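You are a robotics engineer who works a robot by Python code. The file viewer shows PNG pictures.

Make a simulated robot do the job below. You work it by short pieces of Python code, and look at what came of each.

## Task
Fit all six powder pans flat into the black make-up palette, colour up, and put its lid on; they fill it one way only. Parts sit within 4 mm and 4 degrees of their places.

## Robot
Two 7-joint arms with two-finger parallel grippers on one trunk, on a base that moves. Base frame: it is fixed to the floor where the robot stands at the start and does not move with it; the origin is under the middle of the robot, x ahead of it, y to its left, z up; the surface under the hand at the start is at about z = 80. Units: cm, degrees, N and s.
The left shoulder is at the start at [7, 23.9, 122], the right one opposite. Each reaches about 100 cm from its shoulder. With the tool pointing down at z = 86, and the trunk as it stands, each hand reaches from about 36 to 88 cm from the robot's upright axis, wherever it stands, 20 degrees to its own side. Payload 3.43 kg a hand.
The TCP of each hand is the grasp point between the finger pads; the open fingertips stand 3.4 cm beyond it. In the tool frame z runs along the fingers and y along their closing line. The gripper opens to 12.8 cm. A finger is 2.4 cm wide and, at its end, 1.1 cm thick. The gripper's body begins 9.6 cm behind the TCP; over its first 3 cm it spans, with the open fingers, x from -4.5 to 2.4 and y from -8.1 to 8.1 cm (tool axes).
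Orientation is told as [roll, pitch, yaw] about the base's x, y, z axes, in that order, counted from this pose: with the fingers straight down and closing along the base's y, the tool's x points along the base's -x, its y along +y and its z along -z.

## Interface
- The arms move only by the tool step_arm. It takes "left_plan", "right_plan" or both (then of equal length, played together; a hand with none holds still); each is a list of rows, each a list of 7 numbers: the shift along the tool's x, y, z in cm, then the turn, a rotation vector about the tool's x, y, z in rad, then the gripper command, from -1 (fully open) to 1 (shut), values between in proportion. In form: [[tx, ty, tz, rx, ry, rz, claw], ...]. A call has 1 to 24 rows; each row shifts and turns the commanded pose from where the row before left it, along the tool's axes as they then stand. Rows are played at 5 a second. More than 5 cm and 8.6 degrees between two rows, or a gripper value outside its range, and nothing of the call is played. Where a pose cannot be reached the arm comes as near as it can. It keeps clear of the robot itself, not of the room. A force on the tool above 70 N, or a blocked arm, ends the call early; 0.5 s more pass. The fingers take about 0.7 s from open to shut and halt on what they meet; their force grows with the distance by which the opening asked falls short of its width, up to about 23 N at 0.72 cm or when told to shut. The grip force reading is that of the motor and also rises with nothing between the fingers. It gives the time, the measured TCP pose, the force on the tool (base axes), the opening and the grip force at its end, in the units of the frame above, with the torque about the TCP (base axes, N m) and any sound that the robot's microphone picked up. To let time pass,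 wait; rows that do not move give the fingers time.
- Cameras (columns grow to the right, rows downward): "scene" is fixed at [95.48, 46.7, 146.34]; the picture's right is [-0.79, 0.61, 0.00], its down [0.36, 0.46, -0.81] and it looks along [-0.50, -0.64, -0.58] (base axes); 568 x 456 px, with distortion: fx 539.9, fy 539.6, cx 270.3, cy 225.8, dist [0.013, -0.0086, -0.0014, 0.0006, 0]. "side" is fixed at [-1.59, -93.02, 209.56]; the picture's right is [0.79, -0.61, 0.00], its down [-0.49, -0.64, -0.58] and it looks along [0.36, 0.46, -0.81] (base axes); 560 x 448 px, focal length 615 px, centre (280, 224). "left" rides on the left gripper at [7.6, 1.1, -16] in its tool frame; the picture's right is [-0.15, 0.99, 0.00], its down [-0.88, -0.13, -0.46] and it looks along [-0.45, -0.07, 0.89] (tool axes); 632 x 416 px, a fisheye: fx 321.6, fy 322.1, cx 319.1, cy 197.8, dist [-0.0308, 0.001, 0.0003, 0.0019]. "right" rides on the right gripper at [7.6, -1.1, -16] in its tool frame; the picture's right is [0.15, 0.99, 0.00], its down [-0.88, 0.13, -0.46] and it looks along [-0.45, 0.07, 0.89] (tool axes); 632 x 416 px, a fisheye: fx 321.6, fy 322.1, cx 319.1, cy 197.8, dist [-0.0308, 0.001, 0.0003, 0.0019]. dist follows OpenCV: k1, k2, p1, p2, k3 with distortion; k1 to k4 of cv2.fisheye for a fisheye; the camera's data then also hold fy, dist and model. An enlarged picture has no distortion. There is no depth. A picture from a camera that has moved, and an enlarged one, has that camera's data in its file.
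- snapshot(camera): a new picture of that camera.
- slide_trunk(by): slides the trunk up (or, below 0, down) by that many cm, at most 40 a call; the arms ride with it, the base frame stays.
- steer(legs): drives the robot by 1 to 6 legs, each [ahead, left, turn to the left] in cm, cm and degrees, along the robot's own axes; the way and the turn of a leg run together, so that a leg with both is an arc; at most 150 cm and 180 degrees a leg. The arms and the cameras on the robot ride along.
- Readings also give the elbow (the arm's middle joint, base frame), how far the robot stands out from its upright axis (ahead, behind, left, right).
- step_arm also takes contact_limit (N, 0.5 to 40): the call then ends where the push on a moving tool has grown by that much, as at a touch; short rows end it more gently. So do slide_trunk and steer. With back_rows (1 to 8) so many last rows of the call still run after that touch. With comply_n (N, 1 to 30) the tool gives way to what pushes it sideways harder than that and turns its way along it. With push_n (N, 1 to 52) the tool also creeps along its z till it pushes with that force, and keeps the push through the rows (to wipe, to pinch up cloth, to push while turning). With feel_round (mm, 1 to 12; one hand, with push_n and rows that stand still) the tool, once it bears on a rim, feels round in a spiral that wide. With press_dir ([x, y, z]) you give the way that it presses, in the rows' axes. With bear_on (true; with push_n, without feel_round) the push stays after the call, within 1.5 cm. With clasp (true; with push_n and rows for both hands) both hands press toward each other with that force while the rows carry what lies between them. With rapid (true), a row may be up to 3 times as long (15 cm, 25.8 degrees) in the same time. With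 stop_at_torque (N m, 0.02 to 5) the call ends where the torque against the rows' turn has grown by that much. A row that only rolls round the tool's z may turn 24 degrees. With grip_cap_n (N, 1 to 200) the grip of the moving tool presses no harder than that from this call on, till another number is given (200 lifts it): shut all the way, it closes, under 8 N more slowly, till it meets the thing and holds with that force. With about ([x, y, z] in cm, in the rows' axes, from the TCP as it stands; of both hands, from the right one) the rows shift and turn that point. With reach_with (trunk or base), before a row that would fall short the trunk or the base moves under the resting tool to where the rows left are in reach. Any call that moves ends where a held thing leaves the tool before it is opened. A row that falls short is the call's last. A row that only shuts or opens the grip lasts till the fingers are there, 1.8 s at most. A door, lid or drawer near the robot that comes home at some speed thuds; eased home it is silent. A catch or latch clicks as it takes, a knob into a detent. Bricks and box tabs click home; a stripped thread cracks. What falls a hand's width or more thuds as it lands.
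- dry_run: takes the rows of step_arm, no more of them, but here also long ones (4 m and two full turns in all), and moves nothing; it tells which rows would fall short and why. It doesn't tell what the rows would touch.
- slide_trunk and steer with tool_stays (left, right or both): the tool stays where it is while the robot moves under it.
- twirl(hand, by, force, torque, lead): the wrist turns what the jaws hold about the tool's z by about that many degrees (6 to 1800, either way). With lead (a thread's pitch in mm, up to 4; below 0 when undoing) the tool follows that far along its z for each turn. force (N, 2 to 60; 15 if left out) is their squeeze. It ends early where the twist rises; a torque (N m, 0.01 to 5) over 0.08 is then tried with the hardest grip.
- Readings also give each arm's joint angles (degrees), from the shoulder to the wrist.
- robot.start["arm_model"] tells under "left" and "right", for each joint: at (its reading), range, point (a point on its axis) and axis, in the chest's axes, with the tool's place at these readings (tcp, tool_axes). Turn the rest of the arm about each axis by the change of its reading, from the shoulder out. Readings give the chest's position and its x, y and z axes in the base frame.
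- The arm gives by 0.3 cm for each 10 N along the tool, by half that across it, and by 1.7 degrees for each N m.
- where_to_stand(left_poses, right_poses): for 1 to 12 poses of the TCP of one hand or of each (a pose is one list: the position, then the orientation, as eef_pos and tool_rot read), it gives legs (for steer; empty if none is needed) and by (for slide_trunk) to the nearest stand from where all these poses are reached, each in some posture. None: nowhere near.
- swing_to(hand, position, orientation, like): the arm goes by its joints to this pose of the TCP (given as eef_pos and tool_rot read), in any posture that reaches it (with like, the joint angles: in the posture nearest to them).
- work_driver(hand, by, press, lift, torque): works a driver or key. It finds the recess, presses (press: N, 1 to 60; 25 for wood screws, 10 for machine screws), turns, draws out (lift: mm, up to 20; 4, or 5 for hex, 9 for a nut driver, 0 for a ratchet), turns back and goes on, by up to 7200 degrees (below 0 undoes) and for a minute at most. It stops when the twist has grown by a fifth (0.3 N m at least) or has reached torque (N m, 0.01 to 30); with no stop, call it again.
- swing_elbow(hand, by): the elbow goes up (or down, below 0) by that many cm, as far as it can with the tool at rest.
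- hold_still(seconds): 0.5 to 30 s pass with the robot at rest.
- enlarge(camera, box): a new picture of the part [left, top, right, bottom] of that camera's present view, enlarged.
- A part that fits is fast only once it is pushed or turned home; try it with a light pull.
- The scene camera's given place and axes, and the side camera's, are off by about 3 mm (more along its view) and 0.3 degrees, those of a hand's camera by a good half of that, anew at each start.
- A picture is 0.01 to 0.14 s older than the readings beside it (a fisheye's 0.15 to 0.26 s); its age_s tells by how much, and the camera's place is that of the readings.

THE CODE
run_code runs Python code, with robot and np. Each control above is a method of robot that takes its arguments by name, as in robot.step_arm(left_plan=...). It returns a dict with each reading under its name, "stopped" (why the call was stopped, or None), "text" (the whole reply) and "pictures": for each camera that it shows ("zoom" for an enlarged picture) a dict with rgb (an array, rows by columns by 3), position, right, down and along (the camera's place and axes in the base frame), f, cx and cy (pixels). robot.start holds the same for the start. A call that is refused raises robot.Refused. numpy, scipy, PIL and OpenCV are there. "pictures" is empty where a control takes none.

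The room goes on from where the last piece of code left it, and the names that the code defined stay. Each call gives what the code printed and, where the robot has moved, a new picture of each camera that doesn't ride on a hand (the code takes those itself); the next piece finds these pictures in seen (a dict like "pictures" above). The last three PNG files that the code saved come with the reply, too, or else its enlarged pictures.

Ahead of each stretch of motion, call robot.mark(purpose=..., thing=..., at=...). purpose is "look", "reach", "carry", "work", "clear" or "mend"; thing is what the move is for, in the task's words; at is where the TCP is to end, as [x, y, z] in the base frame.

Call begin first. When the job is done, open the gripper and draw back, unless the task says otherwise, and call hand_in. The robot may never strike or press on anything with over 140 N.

Request:
begin()

```text
The code runs in /workdir/runs/start0.
clock: 0.0
left_eef_pos: [69.23, 4.36, 111.55]
left_tool_rot: [0.1, 0.1, 0.0]
left_wrist_force: [0.4, -0.5, 0.3]
left_ft_torque: [0.01, -0.01, -0.02]
left_grip_width: 12.81
left_finger_force: 0.2
left_joint angles: [101.8, 14.0, -89.0, 71.5, -80.5, 97.1, -121.8]
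left_elbow: [48.3, 31.28, 130.7]
right_eef_pos: [45.81, -39.06, 105.58]
right_tool_rot: [0.1, 0.1, 0.1]
right_wrist_force: [0.0, -0.6, -0.7]
right_ft_torque: [0.01, -0.01, -0.04]
right_grip_width: 12.8
right_finger_force: 0.0
right_joint angles: [62.3, 65.6, -41.3, 125.1, -86.1, 115.1, -124.6]
right_elbow: [25.59, -62.01, 114.84]
trunk travel left (down, up): [-70.0, 24.0]
robot x, y, heading: [-0.13, 0.28, -0.2]
stands out: [74.7, 29.9, 38.2, 70.7]
chest position: [0.62, -0.21, 121.8]
chest axes: [[1.0, 0.0, -0.0041], [0.0, 1.0, 0.0015], [0.0041, -0.0015, 1.0]]
at 0 s; pictures: scene, side
```

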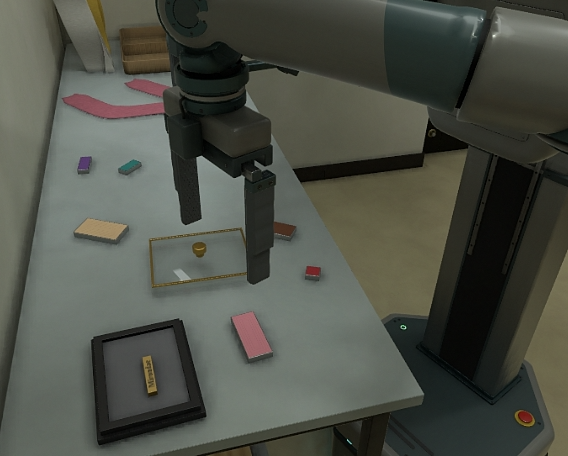

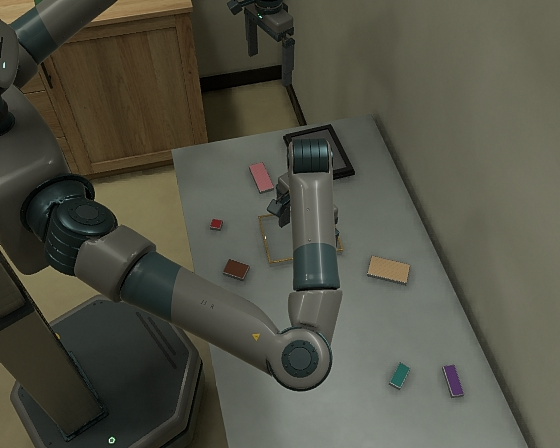

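```python
from PIL import Image
import json
def save(p,name):
    Image.fromarray(p['rgb']).save(name)
print(robot.start.keys())
for k,v in robot.start['pictures'].items():
    print(k,{a:b for a,b in v.items() if a!='rgb'})
print(robot.start['arm_model'])
L=robot.snapshot(camera='left'); R=robot.snapshot(camera='right')
print(L['text'])
for r in (L,R):
    for k,v in r['pictures'].items():
        print(k,{a:b for a,b in v.items() if a!='rgb'})
        save(v,k+'0.png')
```

```text
dict_keys(['stopped', 'text', 'clock', 'left_eef_pos', 'left_tool_rot', 'left_wrist_force', 'left_ft_torque', 'left_grip_width', 'left_finger_force', 'left_joint angles', 'left_elbow', 'right_eef_pos', 'right_tool_rot', 'right_wrist_force', 'right_ft_torque', 'right_grip_width', 'right_finger_force', 'right_joint angles', 'right_elbow', 'trunk travel left (down, up)', 'robot x, y, heading', 'stands out', 'chest position', 'chest axes', 'pictures', 'arm_model'])
scene {'position': array([ 95.48,  46.7 , 146.34]), 'right': array([-0.7908,  0.612 ,  0.    ]), 'down': array([ 0.3561,  0.4601, -0.8133]), 'along': array([-0.4978, -0.6432, -0.5818]), 'f': 539.9, 'cx': 270.3, 'cy': 225.8, 'fy': 539.6, 'dist': array([ 0.013 , -0.0086, -0.0014,  0.0006,  0.    ]), 'model': 'radial', 'age_s': 0.097}
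right {'position': array([ 38.41, -40.26, 121.72]), 'right': array([-1.470e-01,  9.892e-01,  9.000e-04]), 'down': array([0.8814, 0.1306, 0.4541]), 'along': array([ 0.4491,  0.0675, -0.8909]), 'f': 321.6, 'cx': 319.1, 'cy': 197.8, 'fy': 322.1, 'dist': array([-0.0308,  0.001 ,  0.0003,  0.0019]), 'model': 'fisheye', 'age_s': 0.223}
left {'position': array([ 61.63,   5.36, 127.7 ]), 'right': array([0.1459, 0.9893, 0.001 ]), 'down': array([ 0.8813, -0.1304,  0.4542]), 'along': array([ 0.4494, -0.0654, -0.891 ]), 'f': 321.6, 'cx': 319.1, 'cy': 197.8, 'fy': 322.1, 'dist': array([-0.0308,  0.001 ,  0.0003,  0.0019]), 'model': 'fisheye', 'age_s': 0.222}
side {'position': array([ -1.59, -93.02, 209.56]), 'right': array([ 0.7945, -0.6072,  0.    ]), 'down': array([-0.4925, -0.6445, -0.5849]), 'along': array([ 0.3551,  0.4647, -0.8111]), 'f': 615.4, 'cx': 280.0, 'cy': 224.0, 'age_s': 0.093}
{'left': {'at': [101.76, 13.98, -88.98, 71.49, -80.48, 97.12, -121.78], 'range': [[-66.0, 170.0], [-23.0, 147.0], [-147.0, 147.0], [2.0, 144.0], [-164.0, 164.0], [-115.0, 115.0], [-172.0, 172.0]], 'point': [[6.5, 16.51, 0.04], [6.5, 24.13, 0.03], [18.69, 27.24, 2.62], [47.92, 31.32, 8.88], [56.23, 24.0, 10.83], [68.18, 4.7, 13.79], [68.22, 4.69, 8.29]], 'axis': [[0.0, -1.0, 0.0015], [-0.2079, 0.0015, 0.9782], [-0.9492, -0.2419, -0.2014], [0.2121, -0.0188, -0.9771], [-0.5219, 0.8432, -0.1295], [0.8499, 0.5269, 0.0051], [-0.0073, 0.0019, 1.0]], 'slides': [False, False, False, False, False, False, False], 'tcp': [68.35, 4.65, -9.81], 'tool_axes': [[-1.0, -0.0002, -0.0073], [-0.0002, 1.0, -0.0019], [0.0073, -0.0019, -1.0]]}, 'right': {'at': [62.28, 65.64, -41.31, 125.05, -86.12, 115.12, -124.56], 'range': [[-66.0, 170.0], [-23.0, 147.0], [-147.0, 147.0], [2.0, 144.0], [-164.0, 164.0], [-115.0, 115.0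], [-172.0, 172.0]], 'point': [[6.5, -16.15, 0.09], [6.5, -23.76, 0.1], [11.2, -35.47, -2.33], [25.05, -61.91, -6.73], [33.17, -55.79, -1.91], [44.85, -38.7, 7.85], [44.89, -38.71, 2.35]], 'axis': [[0.0, -1.0, 0.0015], [-0.4614, -0.0013, -0.8872], [0.366, -0.9112, -0.189], [-0.3024, -0.3085, 0.9019], [0.5103, 0.7467, 0.4265], [-0.8237, 0.567, -0.0072], [0.0072, -0.0022, -1.0]], 'slides': [False, False, False, False, False, False, False], 'tcp': [45.02, -38.75, -15.75], 'tool_axes': [[-1.0, -0.0003, -0.0072], [-0.0003, 1.0, -0.0022], [0.0072, -0.0022, -1.0]]}}
taken
left {'position': array([ 61.63,   5.36, 127.7 ]), 'right': array([0.1459, 0.9893, 0.001 ]), 'down': array([ 0.8813, -0.1304,  0.4542]), 'along': array([ 0.4494, -0.0654, -0.891 ]), 'f': 321.6, 'cx': 319.1, 'cy': 197.8, 'fy': 322.1, 'dist': array([-0.0308,  0.001 ,  0.0003,  0.0019]), 'model': 'fisheye', 'age_s': 0.222}
right {'position': array([ 38.41, -40.26, 121.72]), 'right': array([-1.470e-01,  9.892e-01,  9.000e-04]), 'down': array([0.8814, 0.1306, 0.4541]), 'along': array([ 0.4491,  0.0675, -0.8909]), 'f': 321.6, 'cx': 319.1, 'cy': 197.8, 'fy': 322.1, 'dist': array([-0.0308,  0.001 ,  0.0003,  0.0019]), 'model': 'fisheye', 'age_s': 0.223}
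at 0 s; pictures: left0.png, right0.png
```

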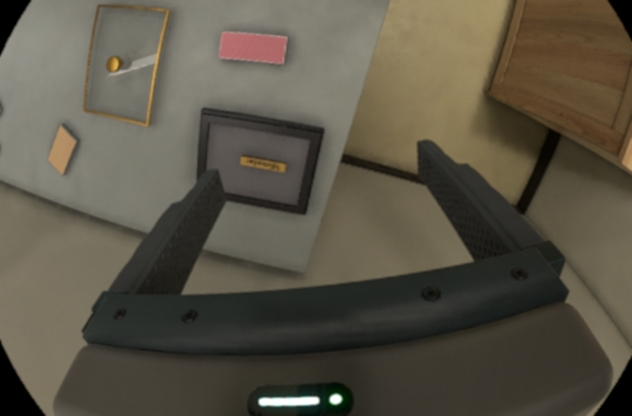

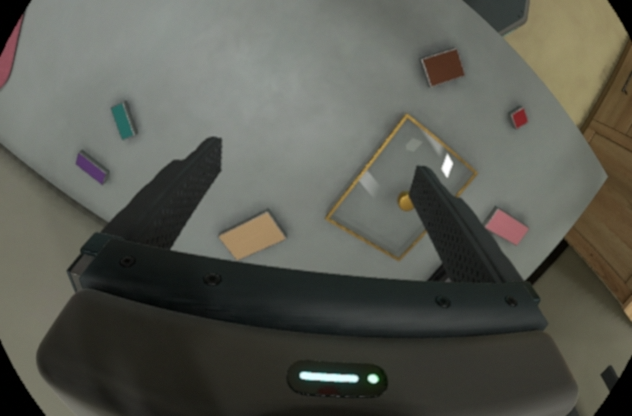

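```python
Z={}
def zoom(cam,box,name=None):
    r=robot.enlarge(camera=cam,box=box)
    p=r['pictures']['zoom']
    if name:
        Z[name]=p; save(p,name+'.png')
    return p
for n,c,b in [('Lpal','left',[185,95,335,225]),('Spal','scene',[75,305,225,455]),('Llid','left',[65,0,195,135])]:
    p=zoom(c,b,n); print(p['rgb'].shape,{a:b for a,b in p.items() if a!='rgb'})
```

```text
(632, 632, 3) {'position': array([ 61.63,   5.36, 127.7 ]), 'right': array([0.1459, 0.9893, 0.001 ]), 'down': array([ 0.8813, -0.1304,  0.4542]), 'along': array([ 0.4494, -0.0654, -0.891 ]), 'f': 1224.8, 'cx': 568.9, 'cy': 478.0, 'age_s': 0.222}
(453, 568, 3) {'position': array([ 95.48,  46.7 , 146.34]), 'right': array([-0.7908,  0.612 ,  0.    ]), 'down': array([ 0.3561,  0.4601, -0.8133]), 'along': array([-0.4978, -0.6432, -0.5818]), 'f': 1631.0, 'cx': 647.2, 'cy': -239.6, 'age_s': 0.097}
(632, 632, 3) {'position': array([ 61.63,   5.36, 127.7 ]), 'right': array([0.1459, 0.9893, 0.001 ]), 'down': array([ 0.8813, -0.1304,  0.4542]), 'along': array([ 0.4494, -0.0654, -0.891 ]), 'f': 701.3, 'cx': 922.6, 'cy': 747.9, 'age_s': 0.222}
at 0 s; pictures: Lpal.png, Spal.png, Llid.png
```

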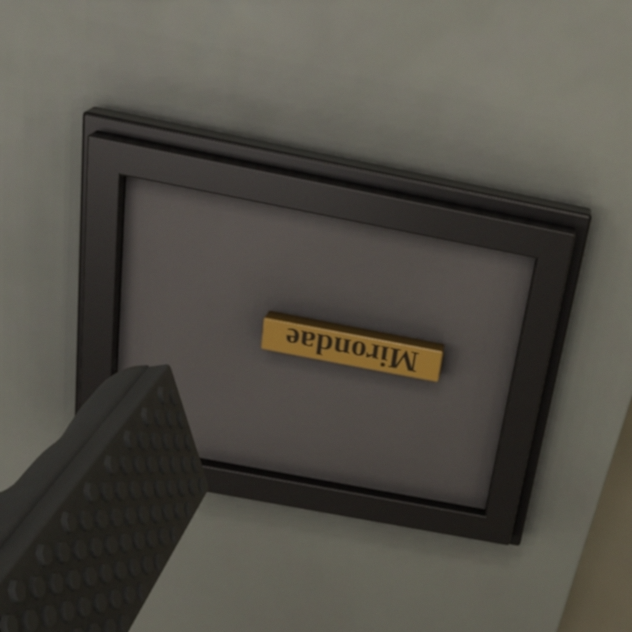

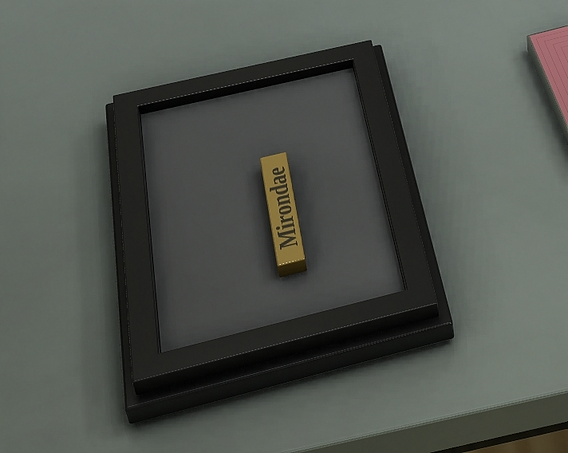

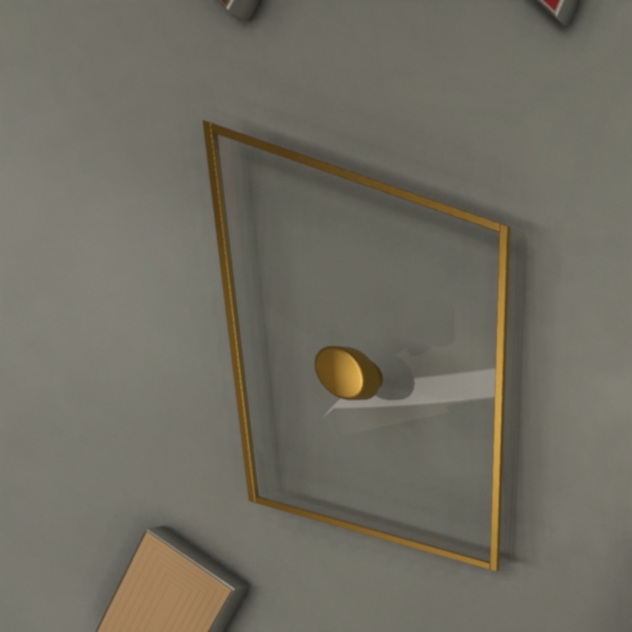

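```python
for n,c,b in [('Spink','scene',[210,295,300,370]),('Sred','scene',[260,210,350,290]),('Sbeige','scene',[60,140,160,255])]:
    p=zoom(c,b,n); print(p['rgb'].shape,{a:b for a,b in p.items() if a!='rgb'})
```

```text
(453, 568, 3) {'position': array([ 95.48,  46.7 , 146.34]), 'right': array([-0.7908,  0.612 ,  0.    ]), 'down': array([ 0.3561,  0.4601, -0.8133]), 'along': array([-0.4978, -0.6432, -0.5818]), 'f': 3258.3, 'cx': 376.1, 'cy': -418.3, 'age_s': 0.097}
(453, 568, 3) {'position': array([ 95.48,  46.7 , 146.34]), 'right': array([-0.7908,  0.612 ,  0.    ]), 'down': array([ 0.3561,  0.4601, -0.8133]), 'along': array([-0.4978, -0.6432, -0.5818]), 'f': 3056.6, 'cx': 87.5, 'cy': 89.3, 'age_s': 0.097}
(453, 568, 3) {'position': array([ 95.48,  46.7 , 146.34]), 'right': array([-0.7908,  0.612 ,  0.    ]), 'down': array([ 0.3561,  0.4601, -0.8133]), 'along': array([-0.4978, -0.6432, -0.5818]), 'f': 2126.3, 'cx': 914.6, 'cy': 337.6, 'age_s': 0.097}
at 0 s; pictures: Spink.png, Sred.png, Sbeige.png
```

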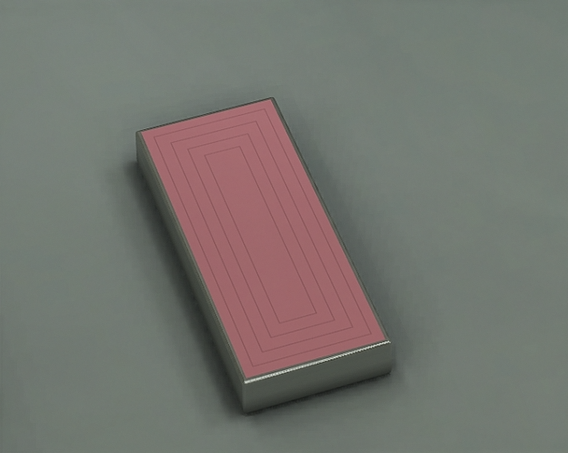

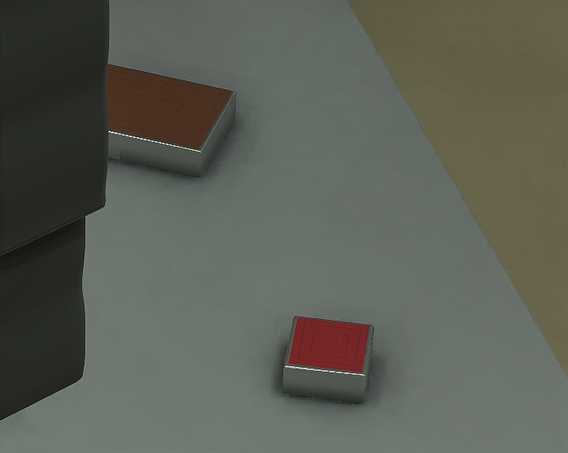

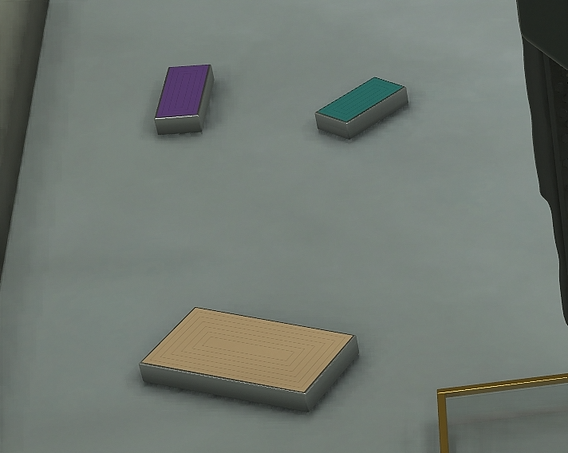

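```python
for n,c,b in [('Slid','scene',[140,205,270,305]),('Dleft','side',[195,150,305,290]),('Dright','side',[350,245,480,405])]:
    p=zoom(c,b,n); print(p['rgb'].shape,{a:b for a,b in p.items() if a!='rgb'})
```

```text
(453, 568, 3) {'position': array([ 95.48,  46.7 , 146.34]), 'right': array([-0.7908,  0.612 ,  0.    ]), 'down': array([ 0.3561,  0.4601, -0.8133]), 'along': array([-0.4978, -0.6432, -0.5818]), 'f': 2360.3, 'cx': 569.3, 'cy': 98.7, 'age_s': 0.097}
(448, 560, 3) {'position': array([ -1.59, -93.02, 209.56]), 'right': array([ 0.7945, -0.6072,  0.    ]), 'down': array([-0.4925, -0.6445, -0.5849]), 'along': array([ 0.3551,  0.4647, -0.8111]), 'f': 1969.4, 'cx': 376.0, 'cy': 236.8, 'age_s': 0.093}
(448, 560, 3) {'position': array([ -1.59, -93.02, 209.56]), 'right': array([ 0.7945, -0.6072,  0.    ]), 'down': array([-0.4925, -0.6445, -0.5849]), 'along': array([ 0.3551,  0.4647, -0.8111]), 'f': 1723.2, 'cx': -98.0, 'cy': -58.8, 'age_s': 0.093}
at 0 s; pictures: Slid.png, Dleft.png, Dright.png
```

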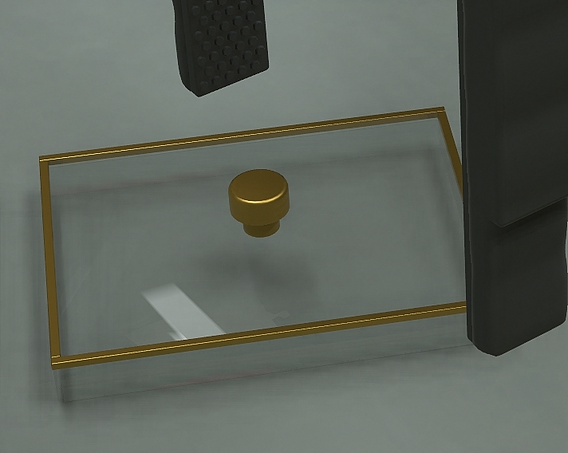

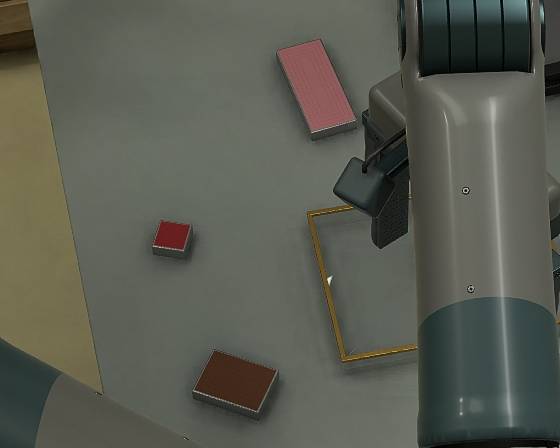

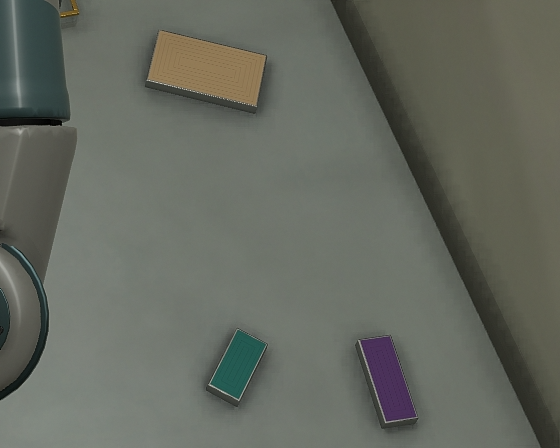

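```python
import cv2
def ray(p,u,v):
    f=p['f']; fy=p.get('fy',f)
    x=(u-p['cx'])/f; y=(v-p['cy'])/fy
    m=p.get('model')
    if m=='fisheye':
        q=cv2.fisheye.undistortPoints(np.array([[[x,y]]],float),np.eye(3),np.array(p['dist'],float))[0,0]; x,y=q
    elif m=='radial':
        q=cv2.undistortPoints(np.array([[[x,y]]],float),np.eye(3),np.array(p['dist'],float))[0,0]; x,y=q
    d=p['right']*x+p['down']*y+p['along']
    return np.array(p['position'],float), d/np.linalg.norm(d)
def onz(p,u,v,z):
    o,d=ray(p,u,v); return o+d*(z-o[2])/d[2]
def proj(p,P):
    P=np.atleast_2d(np.array(P,float))-p['position']
    x=P@p['right']; y=P@p['down']; z=P@p['along']
    x=x/z; y=y/z
    m=p.get('model')
    if m=='fisheye':
        r=np.hypot(x,y); th=np.arctan(r); k=p['dist']
        td=th*(1+k[0]*th**2+k[1]*th**4+k[2]*th**6+k[3]*th**8)
        s=np.where(r>1e-9,td/np.maximum(r,1e-9),1); x=x*s; y=y*s
    elif m=='radial':
        k=p['dist']; r2=x*x+y*y; s=1+k[0]*r2+k[1]*r2**2+k[4]*r2**3
        x,y=x*s+2*k[2]*x*y+k[3]*(r2+2*x*x), y*s+k[2]*(r2+2*y*y)+2*k[3]*x*y
    return np.c_[x*p['f']+p['cx'], y*p.get('fy',p['f'])+p['cy']]
def tri(obs):
    A=np.zeros((3,3)); b=np.zeros(3); rs=[]
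    for p,u,v in obs:
        o,d=ray(p,u,v); M=np.eye(3)-np.outer(d,d); A+=M; b+=M@o; rs.append((o,M))
    X=np.linalg.solve(A,b)
    return X,[round(float(np.linalg.norm(M@(X-o))),2) for o,M in rs]
np.set_printoptions(precision=2,suppress=True,linewidth=150)
print('pink',tri([(Z['Spink'],137,131),(Z['Dleft'],356,121)]),tri([(Z['Spink'],274,97),(Z['Dleft'],310,134)]),tri([(Z['Spink'],391,341),(Z['Dleft'],277,49)]),tri([(Z['Spink'],244,382),(Z['Dleft'],321,39)]))
print('pal inner top',tri([(Z['Spal'],137,106),(Z['Lpal'],0,0)]))
for a,b in [((137,106),(None)),((354,58),(119,174)),((407,290),(537,258)),((160,353),(486,515))]:
    if b: print(tri([(Z['Spal'],*a),(Z['Lpal'],*b)]))
print('bar')
for a,b in [((261,157),(261,348)),((286,152),(265,318)),((305,260),(443,351)),((278,265),(438,381))]:
    print(tri([(Z['Spal'],*a),(Z['Lpal'],*b)]))
print('lid')
for a,b in [((39,156),(249,500)),((444,107),(203,121)),((52,364),(497,570))]:
    print(tri([(Z['Slid'],*a),(Z['Llid'],*b)]))
print(tri([(Z['Slid'],258,185),(Z['Llid'],339,372)]))
for n,c,pts in [('beige','Dright',[(160,30),(267,55),(257,107),(146,81)]),('teal','Dright',[(237,329),(267,344),(237,400),(207,385)]),('purple','Dright',[(357,339),(391,335),(418,418),(383,423)]),('red','Dleft',[(160,220),(192,223),(186,251),(153,248)]),('brown','Dleft',[(214,349),(278,371),(259,412),(193,390)]),('pink','Dleft',[(277,49),(321,39),(356,121),(310,134)])]:
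    P=np.array([onz(Z[c],u,v,81.2) for u,v in pts]); print(n,P.mean(0),np.linalg.norm(P-np.roll(P,1,0),axis=1)); 
```

```text
pink (array([60.81, -8.81, 80.89]), [0.13, 0.13]) (array([56.94, -7.57, 80.84]), [0.15, 0.15]) (array([60.04,  1.63, 81.09]), [0.05, 0.05]) (array([63.8 ,  0.32, 80.99]), [0.06, 0.06])
pal inner top (array([ 70.65, -25.78,  66.95]), [7.82, 7.82])
(array([ 69.72, -12.8 ,  81.52]), [0.09, 0.09])
(array([75.2 ,  2.15, 81.8 ]), [0.01, 0.01])
(array([85.83, -1.68, 82.03]), [0.08, 0.08])
bar
(array([77.06, -9.15, 82.07]), [0.09, 0.09])
(array([75.89, -8.69, 82.03]), [0.08, 0.08])
(array([78.27, -2.08, 82.11]), [0.03, 0.03])
(array([79.45, -2.5 , 82.25]), [0.03, 0.03])
lid
(array([ 61.43, -37.83,  80.51]), [0.23, 0.23])
(array([ 43.46, -30.47,  79.42]), [0.02, 0.02])
(array([ 67.92, -23.85,  81.02]), [0.12, 0.12])
(array([ 55.85, -27.09,  82.6 ]), [0.08, 0.08])
beige [ 67.49 -46.47  81.2 ] [5.52 9.52 5.47 9.67]
teal [ 50.67 -67.69  81.2 ] [5.41 2.54 5.38 2.5 ]
purple [ 59.13 -75.58  81.2 ] [6.85 2.75 6.79 2.77]
red [41.71 -9.45 81.2 ] [2.81 2.62 2.79 2.67]
brown [ 37.91 -23.72  81.2 ] [3.96 5.38 3.87 5.45]
pink [60.2  -3.72 81.2 ] [9.87 3.95 9.65 4.08]
at 0 s; pictures: none, as the robot has not moved
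```

```python
SC=robot.start['pictures']['scene']; SD=robot.start['pictures']['side']; L0=L['pictures']['left']; R0=R['pictures']['right']
for n,c,b in [('Spal_a','scene',[85,385,165,449]),('Spal_b','scene',[140,310,220,374]),('Spal_c','scene',[135,375,215,439])]:
    p=zoom(c,b,n)
print('table edge',onz(SC,423,395,79.8),onz(SC,300,180,79.8),onz(SD,173,150,79.8),onz(SD,228,447,79.8),onz(SD,375,115,79.8),onz(SD,530,447,79.8))
```

```text
table edge [47.01 20.75 79.8 ] [ 21.33 -37.46  79.8 ] [46.79 20.45 79.8 ] [ 12.3  -57.19  79.8 ] [102.03  -4.05  79.8 ] [ 61.75 -94.99  79.8 ]
at 0 s; pictures: Spal_a.png, Spal_b.png, Spal_c.png
```

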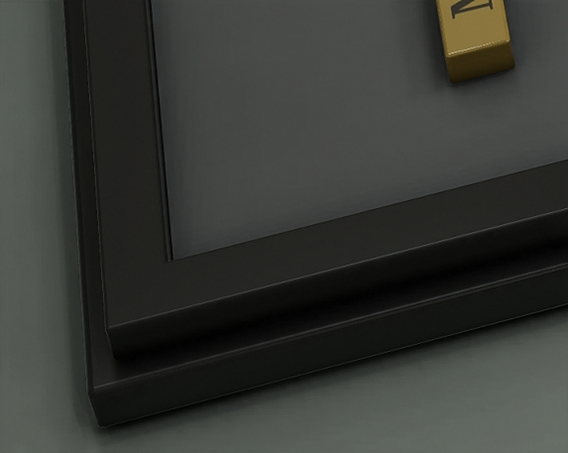

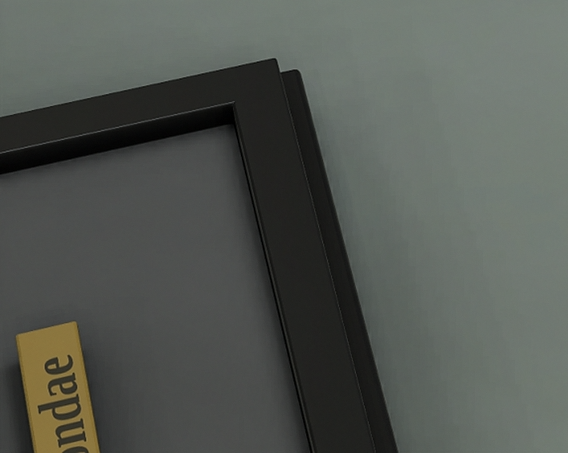

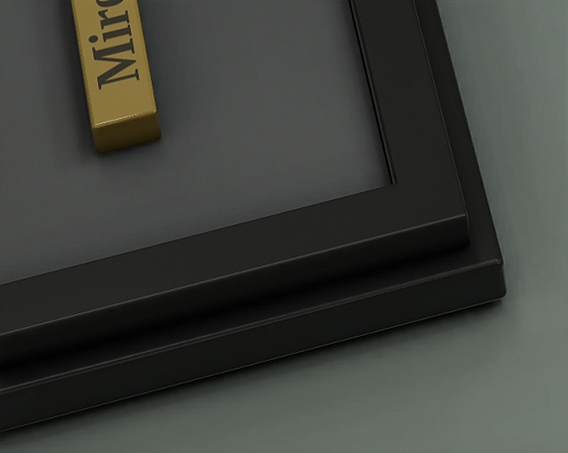

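```python
def vheight(p,top,bot,ztop):
    T=onz(p,*top,ztop)
    zs=np.linspace(0,3,301); q=proj(p,T[None]-np.c_[0*zs,0*zs,zs]); 
    i=np.argmin(np.linalg.norm(q-np.array(bot),axis=1)); return T,round(zs[i],2)
print('wall',vheight(Z['Spal_a'],(108,327),(113,362),81.9),vheight(Z['Spal_c'],(466,214),(470,247),81.9))
print('base',vheight(Z['Spal_a'],(90,391),(99,428),81.0),vheight(Z['Spal_c'],(502,259),(506,295),81.0))
print('well',vheight(Z['Spal_b'],(234,102),(235,124),81.9))
print('bar',vheight(Z['Spal_a'],(445,56),(450,83),82.1),vheight(Z['Spal_c'],(157,111),(162,138),82.1))
print('pink',vheight(Z['Spink'],(244,382),(247,415),81),vheight(Z['Spink'],(391,341),(393,372),81))
print('red',vheight(Z['Sred'],(283,366),(283,394),81),vheight(Z['Sred'],(366,375),(365,403),81))
print('brown',vheight(Z['Sred'],(201,151),(200,177),81))
print('beige',vheight(Z['Sbeige'],(306,393),(309,412),81))
for n,c,b in [('Lpal_a','left',[192,100,252,160]),('Lpal_b','left',[270,115,330,175]),('Lpal_c','left',[260,160,320,220])]:
    p=zoom(c,b,n)
```

```text
wall (array([87.3 , -1.08, 81.9 ]), np.float64(1.08)) (array([74.5 ,  3.67, 81.9 ]), np.float64(1.07))
base (array([88.01, -0.67, 81.  ]), np.float64(1.19)) (array([74.2,  4.4, 81. ]), np.float64(1.18))
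well (array([ 69.89, -12.35,  81.9 ]), np.float64(0.71))
bar (array([79.45, -2.58, 82.1 ]), np.float64(0.86)) (array([78.22, -2.11, 82.1 ]), np.float64(0.87))
pink (array([63.86,  0.3 , 81.  ]), np.float64(1.28)) (array([60.03,  1.53, 81.  ]), np.float64(1.2))
red (array([44.03, -9.37, 81.  ]), np.float64(1.21)) (array([42.18, -7.38, 81.  ]), np.float64(1.21))
brown (array([ 38.69, -20.06,  81.  ]), np.float64(1.17))
beige (array([ 67.07, -40.68,  81.  ]), np.float64(1.21))
at 0 s; pictures: Lpal_a.png, Lpal_b.png, Lpal_c.png
```

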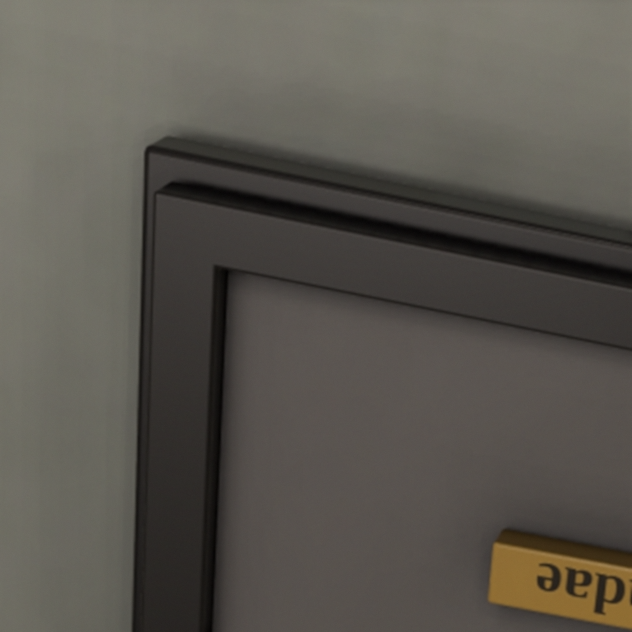

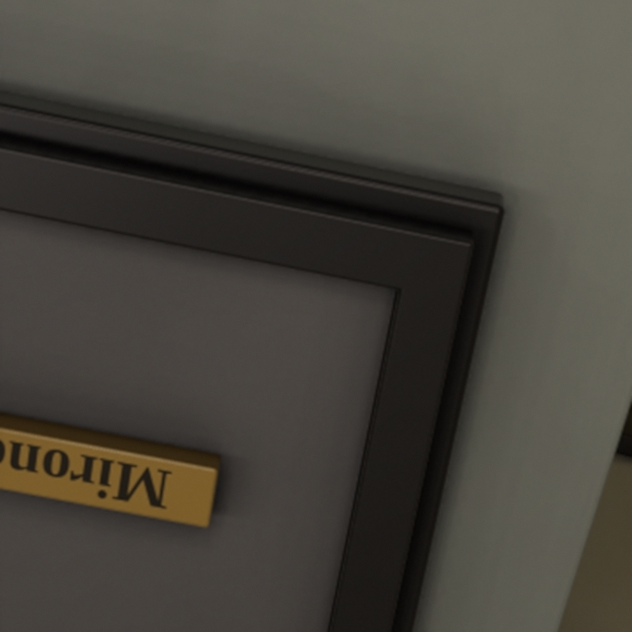

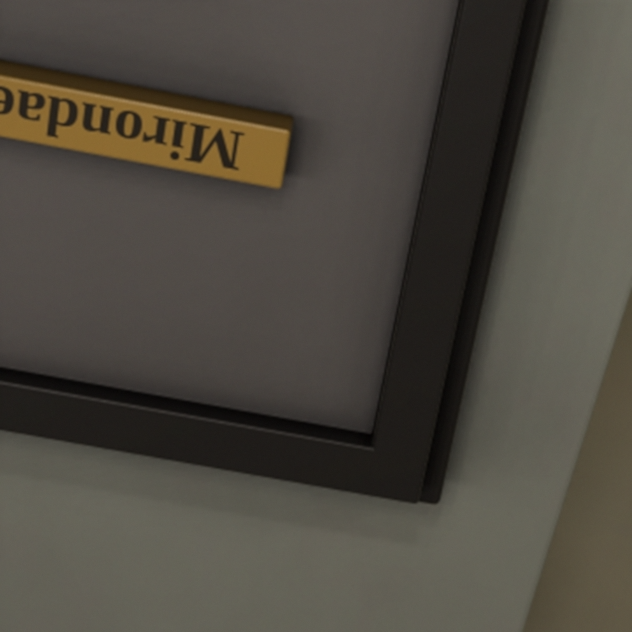

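```python
from scipy.optimize import least_squares
from scipy import ndimage as ndi
def zoom_at(cam,base,P,half):
    u,v=proj(base,P)[0]; H,W=base['rgb'].shape[:2]
    l=int(round(min(max(u-half,0),W-2*half))); t=int(round(min(max(v-half,0),H-2*half)))
    return zoom(cam,[l,t,l+2*half,t+2*half])
rough={'beige':(67.5,-46.5),'teal':(50.7,-67.7),'purple':(59.1,-75.6),'red':(42.2,-9.2),'brown':(38.1,-23.6),'pink':(60.4,-3.6)}
PZ={}
for n,(x,y) in rough.items():
    PZ[n]={}
    big=n in('beige','pink')
    if n!='brown': PZ[n]['scene']=zoom_at('scene',SC,[x,y,81],38 if big else 30)
    PZ[n]['side']=zoom_at('side',SD,[x,y,81],36)
    PZ[n]['right']=zoom_at('right',R0,[x,y,81],42 if big else 34)
PZ['pink']['left']=zoom_at('left',L0,[60.4,-3.6,81],44)
def sheet(ims,name,cols=4,s=320):
    rows=(len(ims)+cols-1)//cols
    out=np.zeros((rows*s,cols*s,3),np.uint8)
    for i,im in enumerate(ims):
        h,w=im.shape[:2]; k=s/max(h,w); r=cv2.resize(im,(int(w*k),int(h*k)),interpolation=cv2.INTER_AREA)
        out[i//cols*s:i//cols*s+r.shape[0], i%cols*s:i%cols*s+r.shape[1]]=r
    Image.fromarray(out).save(name)
sheet([p['rgb'] for n in PZ for p in PZ[n].values()],'sheet.png',cols=5,s=300)
```

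```text
at 0 s; pictures: sheet.png
```

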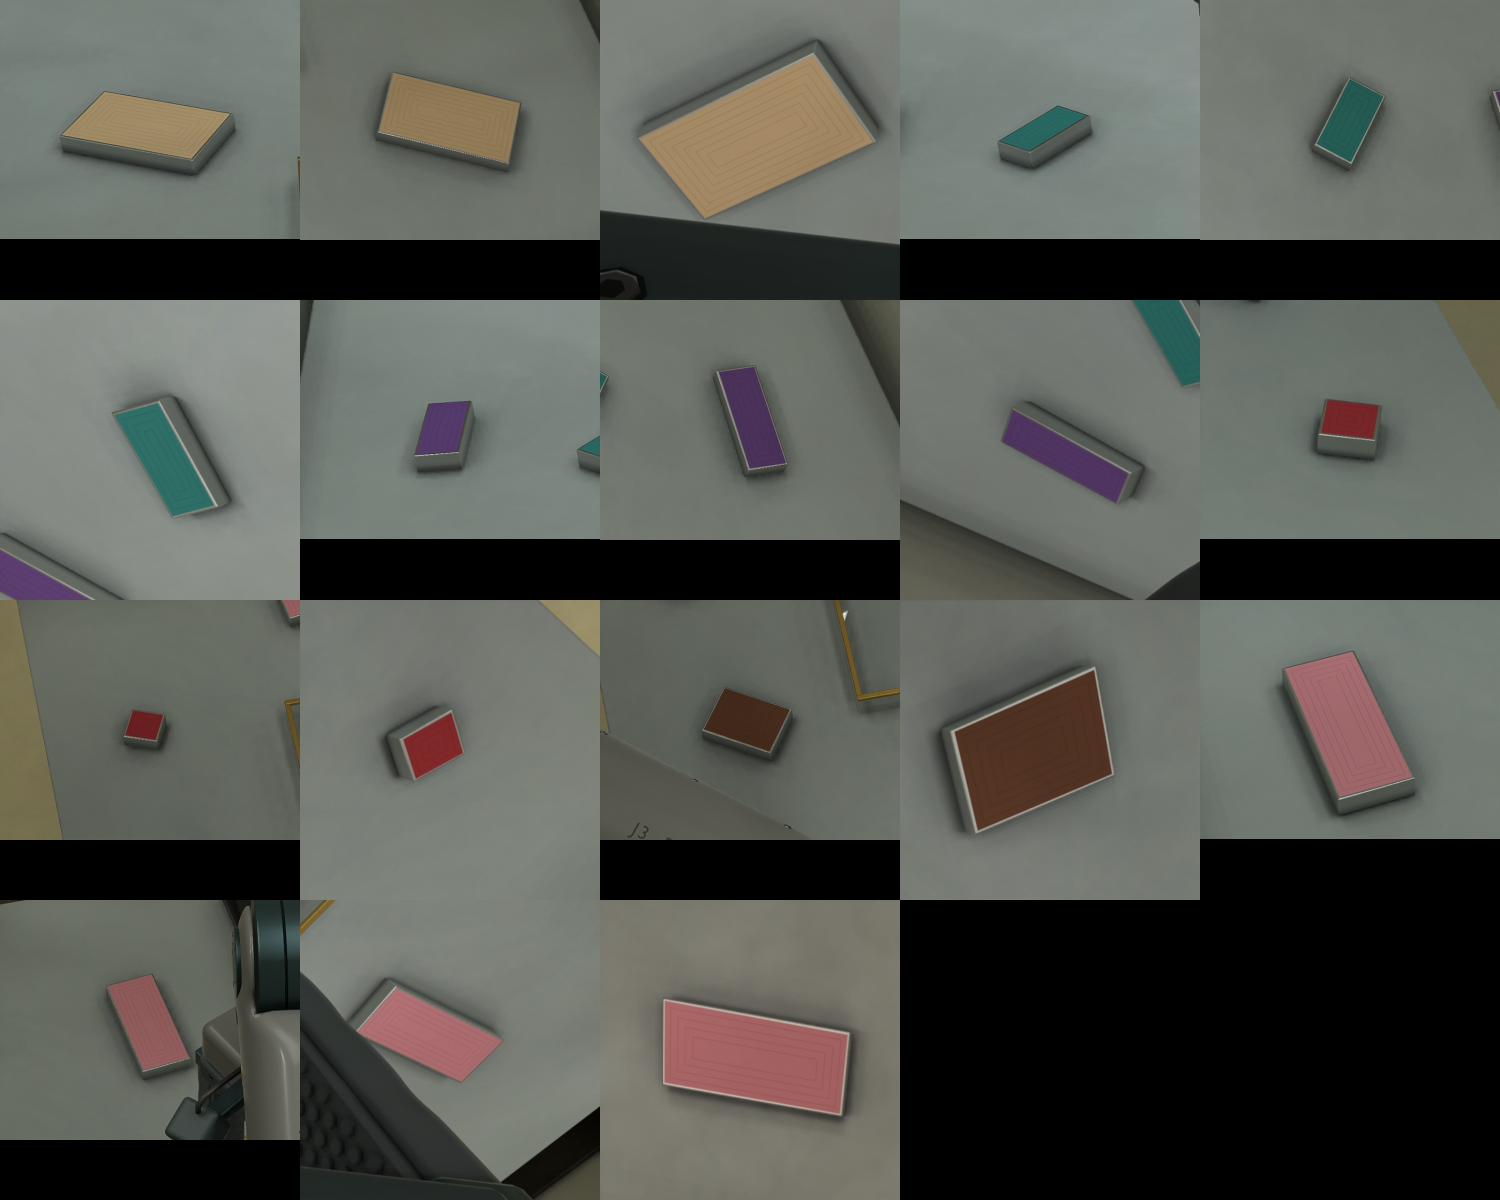

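```python
def color_contour(p,P,rad=4):
    """sub-pixel outline of the coloured patch about 3D point P"""
    im=cv2.GaussianBlur(p['rgb'].astype(np.float32),(0,0),0.8)
    u,v=proj(p,P)[0]; u=int(round(u)); v=int(round(v))
    c0=np.median(im[v-rad:v+rad+1,u-rad:u+rad+1].reshape(-1,3),axis=0)
    g=np.array([0.99,1.02,0.98]); g/=np.linalg.norm(g)
    ch=c0-(c0@g)*g; s=np.linalg.norm(ch); ch/=s
    a=(im@ch)/s
    lab,n=ndi.label(a>0.5); m=ndi.binary_fill_holes(lab==lab[v,u])
    cs,_=cv2.findContours(m.astype(np.uint8),cv2.RETR_EXTERNAL,cv2.CHAIN_APPROX_NONE)
    c=max(cs,key=len)[:,0].astype(float)
    gy,gx=np.gradient(a); iy=c[:,1].astype(int); ix=c[:,0].astype(int)
    G=np.c_[gx[iy,ix],gy[iy,ix]]; gn=np.linalg.norm(G,axis=1)+1e-6
    d=np.clip((0.5-a[iy,ix])/gn,-1.2,1.2)
    return c+G/gn[:,None]*d[:,None]
def pts_onz(p,uv,z):
    d=np.outer((uv[:,0]-p['cx'])/p['f'],p['right'])+np.outer((uv[:,1]-p['cy'])/p['f'],p['down'])+p['along']
    o=np.array(p['position'],float); return o+d*((z-o[2])/d[:,2])[:,None]
def rect_res(xy,cx,cy,a,l,w):
    c,s=np.cos(a),np.sin(a); d=xy-[cx,cy]; u=d@[c,s]; v=d@[-s,c]
    return np.maximum(np.abs(u)-l/2,np.abs(v)-w/2)
def fit_rect(xy,x0=None,fix=None):
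    if x0 is None:
        (cx,cy),(l,w),a=cv2.minAreaRect((xy*100).astype(np.float32)); x0=[cx/100,cy/100,np.radians(a),l/100,w/100]
        if l<w: x0=[cx/100,cy/100,np.radians(a+90),w/100,l/100]
    if fix is None:
        r=least_squares(lambda q:rect_res(xy,*q),x0,loss='cauchy',f_scale=0.02); q=r.x
    else:
        r=least_squares(lambda q:rect_res(xy,*q,*fix),x0[:3],loss='cauchy',f_scale=0.02); q=np.r_[r.x,fix]
    q[2]=(q[2]+np.pi/2)%np.pi-np.pi/2
    return q,np.median(np.abs(r.fun))
CT={}
for n in PZ:
    for c,p in PZ[n].items():
        uv=color_contour(p,[*rough[n],81]); CT[n,c]=uv
        q,e=fit_rect(pts_onz(p,uv,81.0)[:,:2])
        print(n,c,q[:2],round(np.degrees(q[2]),1),q[3:],round(e,3))
```

```text
beige scene [ 67.81 -46.17] -53.7 [9.42 5.18] 0.004
beige side [ 67.62 -46.33] -53.6 [9.46 5.26] 0.002
beige right [ 67.42 -46.53] -53.5 [9.47 5.25] 0.001
teal scene [ 51.3  -67.12] 21.4 [5.15 2.41] 0.003
teal side [ 50.84 -67.67] 21.8 [5.21 2.41] 0.003
teal right [ 50.7  -67.99] 22.0 [5.24 2.42] 0.001
purple scene [ 59.67 -75.  ] 61.0 [6.52 2.4 ] 0.003
purple side [ 59.28 -75.58] 61.0 [6.62 2.41] 0.002
purple right [ 59.17 -75.91] 61.3 [6.65 2.42] 0.002
red scene [42.12 -9.27] -48.2 [2.41 2.4 ] 0.002
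red side [41.73 -9.24] 41.9 [2.44 2.43] 0.002
red right [41.44 -9.45] -48.1 [2.42 2.42] 0.001
brown side [ 37.94 -23.55] -58.5 [5.24 3.84] 0.003
brown right [ 37.68 -23.76] -58.4 [5.24 3.83] 0.001
pink scene [60.51 -3.68] 72.4 [9.36 3.81] 0.002
pink side [60.35 -3.51] 72.2 [9.47 3.85] 0.002
pink right [60.02 -3.77] 72.4 [9.43 3.85] 0.002
pink left [59.92 -4.02] 72.3 [9.61 3.91] 0.001
at 0 s; pictures: none, as the robot has not moved
```

```python
from scipy.spatial.transform import Rotation as Rot
CELLS={'beige':(7,4),'teal':(4,2),'purple':(5,2),'red':(2,2),'brown':(4,3),'pink':(7,3)}
def corr(p,d):
    q=dict(p); Rm=Rot.from_rotvec(d[3:]).as_matrix()
    q['position']=np.array(p['position'])+d[:3]
    for k in('right','down','along'): q[k]=Rm@p[k]
    return q
cams=['scene','side','right','left']; sig={'scene':(.3,.3),'side':(.3,.3),'right':(.17,.17),'left':(.17,.17)}
names=list(CELLS)
# palette points: (u sign, v sign, kind); u along +y-ish, v along +x-ish
PO=[('Spal_a','scene',(108,327),(1,1,'wt')),('Spal_a','scene',(90,391),(1,1,'bt')),('Spal_a','scene',(99,428),(1,1,'bb')),('Spal_a','scene',(113,362),(1,1,'wb')),('Spal_a','scene',(166,261),(1,1,'it')),
('Spal_a','scene',(445,56),(1,1,'nt')),('Spal_a','scene',(510,42),(1,-1,'nt')),('Spal_a','scene',(450,83),(1,1,'nb')),('Spal_a','scene',(515,67),(1,-1,'nb')),
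('Spal_b','scene',(277,58),(-1,-1,'wt')),('Spal_b','scene',(234,102),(-1,-1,'it')),('Spal_b','scene',(235,124),(-1,-1,'if')),('Spal_b','scene',(300,69),(-1,-1,'bt')),('Spal_b','scene',(16,334),(-1,1,'nt')),('Spal_b','scene',(77,320),(-1,-1,'nt')),
('Spal_c','scene',(466,214),(1,-1,'wt')),('Spal_c','scene',(470,247),(1,-1,'wb')),('Spal_c','scene',(502,259),(1,-1,'bt')),('Spal_c','scene',(506,295),(1,-1,'bb')),('Spal_c','scene',(397,183),(1,-1,'it')),
('Spal','scene',(137,106),(-1,1,'it')),('Spal','scene',(113,95),(-1,1,'wt')),
('Lpal_a','left',(146,148),(-1,-1,'bt')),('Lpal_a','left',(156,192),(-1,-1,'wt')),('Lpal_a','left',(215,266),(-1,-1,'it')),('Lpal_a','left',(229,269),(-1,-1,'x')),('Lpal_a','left',(493,541),(-1,-1,'nt')),('Lpal_a','left',(488,602),(-1,1,'nt')),('Lpal_a','left',(166,136),(-1,-1,'bb')),
('Lpal_b','left',(503,209),(1,-1,'bt')),('Lpal_b','left',(474,242),(1,-1,'wt')),('Lpal_b','left',(400,289),(1,-1,'it')),('Lpal_b','left',(219,468),(1,-1,'nt')),('Lpal_b','left',(209,528),(1,1,'nt')),
('Lpal_c','left',(375,449),(1,1,'it')),('Lpal_c','left',(372,434),(1,1,'if')),('Lpal_c','left',(420,503),(1,1,'wt')),('Lpal_c','left',(440,504),(1,1,'bt'))]
PO=[o for o in PO if o[3][2]!='x']
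def palpt(pp,su,sv,k,zt):
    cx,cy,a,iL,iW,wall,ledge,hb,hw,hf,hn,nu,nv,nL,nW=pp
    eu=np.array([np.cos(a),np.sin(a)]); ev=np.array([np.sin(a),-np.cos(a)])
    if k[0]=='n': u=nu+su*nL/2; v=nv+sv*nW/2; z=hn if k=='nt' else hf
    else:
        m={'i':0,'w':wall,'b':wall+ledge}[k[0]]; u=su*(iL/2+m); v=sv*(iW/2+m)
        z={'it':hw,'if':hf,'wt':hw,'wb':hb,'bt':hb,'bb':0}[k]
    return np.r_[np.array([cx,cy])+u*eu+v*ev,zt+z]
ang0={'beige':-53.6,'teal':21.8,'purple':61.1,'red':-48.1,'brown':-58.4,'pink':72.3}
x0=np.r_[np.zeros(24),81.0,1.408,0.395,np.ravel([[*rough[n],np.radians(ang0[n])] for n in names]),[77.8,-7.2,np.radians(70),15.7,11.4,1.2,.5,1.2,2.25,1.55,2.4,1.4,-.7,6.9,1.3]]
def resid(x):
    D={c:x[6*i:6*i+6] for i,c in enumerate(cams)}; zt,cell,ins=x[24:27]; r=[]
    for c in cams: r+=list(D[c][:3]/sig[c][0])+list(np.degrees(D[c][3:])/sig[c][1])
    for (n,c),uv in CT.items():
        if (n,c)==('pink','right'): continue
        i=names.index(n); q=x[27+3*i:30+3*i]
        xy=pts_onz(corr(PZ[n][c],D[c]),uv[::max(1,len(uv)//40)],zt)[:,:2]
        r+=list(rect_res(xy,*q,CELLS[n][0]*cell-ins,CELLS[n][1]*cell-ins)/0.04)
    for im,c,uv,k in PO:
        p=corr(Z[im],D[c]); r+=list((proj(p,palpt(x[45:],*k,zt-1.2))[0]-uv)/1.5)
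    return np.array(r)
sol=least_squares(resid,x0,loss='soft_l1'); x=sol.x
np.set_printoptions(precision=3)
for i,c in enumerate(cams): print(c,x[6*i:6*i+3],np.degrees(x[6*i+3:6*i+6]))
print('ztop,cell,inset',x[24:27])
PAN={n:x[27+3*i:30+3*i].copy() for i,n in enumerate(names)}
for n in names: print(n,PAN[n][:2],np.degrees(PAN[n][2]))
print(dict(zip('cx,cy,a,iL,iW,wall,ledge,hb,hw,hf,hn,nu,nv,nL,nW'.split(','),np.round(x[45:],3).tolist())),np.degrees(x[47]))
print(np.abs(sol.fun[-2*len(PO):]).max(),np.sqrt((sol.fun[24:]**2).mean()))
BA=x.copy(); DC={c:x[6*i:6*i+6].copy() for i,c in enumerate(cams)}
# tiling
def solve(grid,left,placed,out):
    idx=np.argwhere(~grid)
    if not len(idx): out.append(placed); return
    i,j=idx[0]
    for n in left:
        for a,b in {CELLS[n],CELLS[n][::-1]}:
            if i+a<=11 and j+b<=8 and not grid[i:i+a,j:j+b].any():
                g=grid.copy(); g[i:i+a,j:j+b]=True; solve(g,[m for m in left if m!=n],placed+[(n,int(i),int(j),a,b)],out)
g=np.zeros((11,8),bool); g[4:9,3]=True; out=[]; solve(g,names,[],out); print(out)
```

```text
scene [-0.045  0.123  0.143] [-0.146  0.371 -0.006]
side [ 0.235 -0.032  0.033] [-0.005  0.112  0.082]
right [-0.045 -0.011  0.152] [ 0.112 -0.067 -0.026]
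left [-0.001 -0.015 -0.686] [-0.002 -0.04  -0.15 ]
ztop,cell,inset [81.392  1.401  0.388]
beige [ 67.266 -46.448] -53.58474084895324
teal [ 50.597 -67.736] 21.93457010333373
purple [ 59.018 -75.595] 61.124075590817355
red [41.446 -9.513] -48.09273545474481
brown [ 37.691 -23.78 ] -58.45619937232923
pink [59.974 -3.806] 72.25415104898855
{'cx': 77.443, 'cy': -6.947, 'a': 1.22, 'iL': 15.445, 'iW': 11.296, 'wall': 1.174, 'ledge': 0.515, 'hb': 1.237, 'hw': 2.26, 'hf': 1.679, 'hn': 2.532, 'nu': 1.383, 'nv': -0.696, 'nL': 6.886, 'nW': 1.305} 69.89220874823657
2.8252310941562278 0.3194950021774691
[[('purple', 0, 0, 2, 5), ('brown', 0, 5, 4, 3), ('pink', 2, 0, 7, 3), ('red', 2, 3, 2, 2), ('beige', 4, 4, 7, 4), ('teal', 9, 0, 2, 4)]]
at 0 s; pictures: none, as the robot has not moved
```

```python
zoom('scene',[165,170,285,290],'fing'); zoom('right',[170,115,250,195],'fingR1'); zoom('right',[390,150,470,230],'fingR2')
R_REF=np.diag([-1.,1.,-1.])
def Rtool(rpy): return Rot.from_euler('xyz',rpy,degrees=True).as_matrix()@R_REF
PAL=dict(c=BA[45:47].copy(),a=BA[47])
def palxy(u,v,pal=None):
    pal=pal or PAL; a=pal['a']; return pal['c']+u*np.array([np.cos(a),np.sin(a)])+v*np.array([np.sin(a),-np.cos(a)])
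CELL=1.4
SLOT={n:((i+a/2-5.5)*CELL,(j+b/2-4)*CELL,a>=b) for n,i,j,a,b in out[0]}
for n in SLOT: print(n,SLOT[n],palxy(*SLOT[n][:2]))
def wts(**k):
    r=robot.where_to_stand(**k); return r['text']
for hand in('left','right'):
  for n in SLOT:
    for yaw in ((-20,70) if hand=='left' else (-20,-110)):
        print(hand,n,yaw,wts(**{hand+'_poses':[[*palxy(*SLOT[n][:2]),86,0,0,yaw]]}).replace('\n',' '))
for n in PAN: print(n,wts(right_poses=[[*PAN[n][:2],84,0,0,-60]]).replace('\n',' '))
```

```text
purple (-6.3, -2.0999999999999996, False) [ 73.305 -12.141]
brown (-4.8999999999999995, 3.5, True) [ 79.045 -12.751]
pink (0.0, -3.5, True) [74.156 -5.743]
red (-3.5, 0.0, True) [ 76.239 -10.233]
beige (2.8, 2.8, True) [81.035 -5.28 ]
teal (6.3, -2.8, False) [76.979 -0.068]
left purple -20 legs: [[15.0, -7.5, 0.0]] by: 0.0
left purple 70 legs: [[15.0, -7.5, 0.0]] by: 0.0
left brown -20 legs: [[22.5, -7.5, 0.0]] by: 0.0
left brown 70 legs: [[22.5, -7.5, 0.0]] by: 0.0
left pink -20 legs: [[15.0, 0.0, 0.0]] by: 0.0
left pink 70 legs: [[15.0, 0.0, 0.0]] by: 0.0
left red -20 legs: [[15.0, -7.5, 0.0]] by: 0.0
left red 70 legs: [[15.0, -7.5, 0.0]] by: 0.0
left beige -20 legs: [[22.5, -7.5, 0.0]] by: 0.0
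left beige 70 legs: [[22.5, -7.5, 0.0]] by: 0.0
left teal -20 legs: [[15.0, 0.0, 0.0]] by: 0.0
left teal 70 legs: [[15.0, 0.0, 0.0]] by: 0.0
right purple -20 legs: [[7.5, 0.0, 0.0]] by: 0.0
right purple -110 legs: [[7.5, 0.0, 0.0]] by: 0.0
right brown -20 legs: [[15.0, 0.0, 0.0]] by: 0.0
right brown -110 legs: [[15.0, 0.0, 0.0]] by: 0.0
right pink -20 legs: [[7.5, 7.5, 0.0]] by: 0.0
right pink -110 legs: [[7.5, 7.5, 0.0]] by: 0.0
right red -20 legs: [[15.0, 0.0, 0.0]] by: 0.0
right red -110 legs: [[15.0, 0.0, 0.0]] by: 0.0
right beige -20 legs: [[15.0, 7.5, 0.0]] by: 0.0
right beige -110 legs: [[15.0, 7.5, 0.0]] by: 0.0
right teal -20 legs: [[15.0, 0.0, 0.0]] by: 0.0
right teal -110 legs: [[15.0, 0.0, 0.0]] by: 0.0
beige legs: [[7.5, 0.0, 0.0]] by: 0.0
teal legs: [[0.0, -7.5, 0.0]] by: 0.0
purple legs: [[15.0, -7.5, 0.0]] by: 0.0
red legs: [] by: 0.0
brown legs: [] by: 0.0
pink legs: [] by: 0.0
at 0 s; pictures: scene, side, fing.png, fingR1.png, fingR2.png
```

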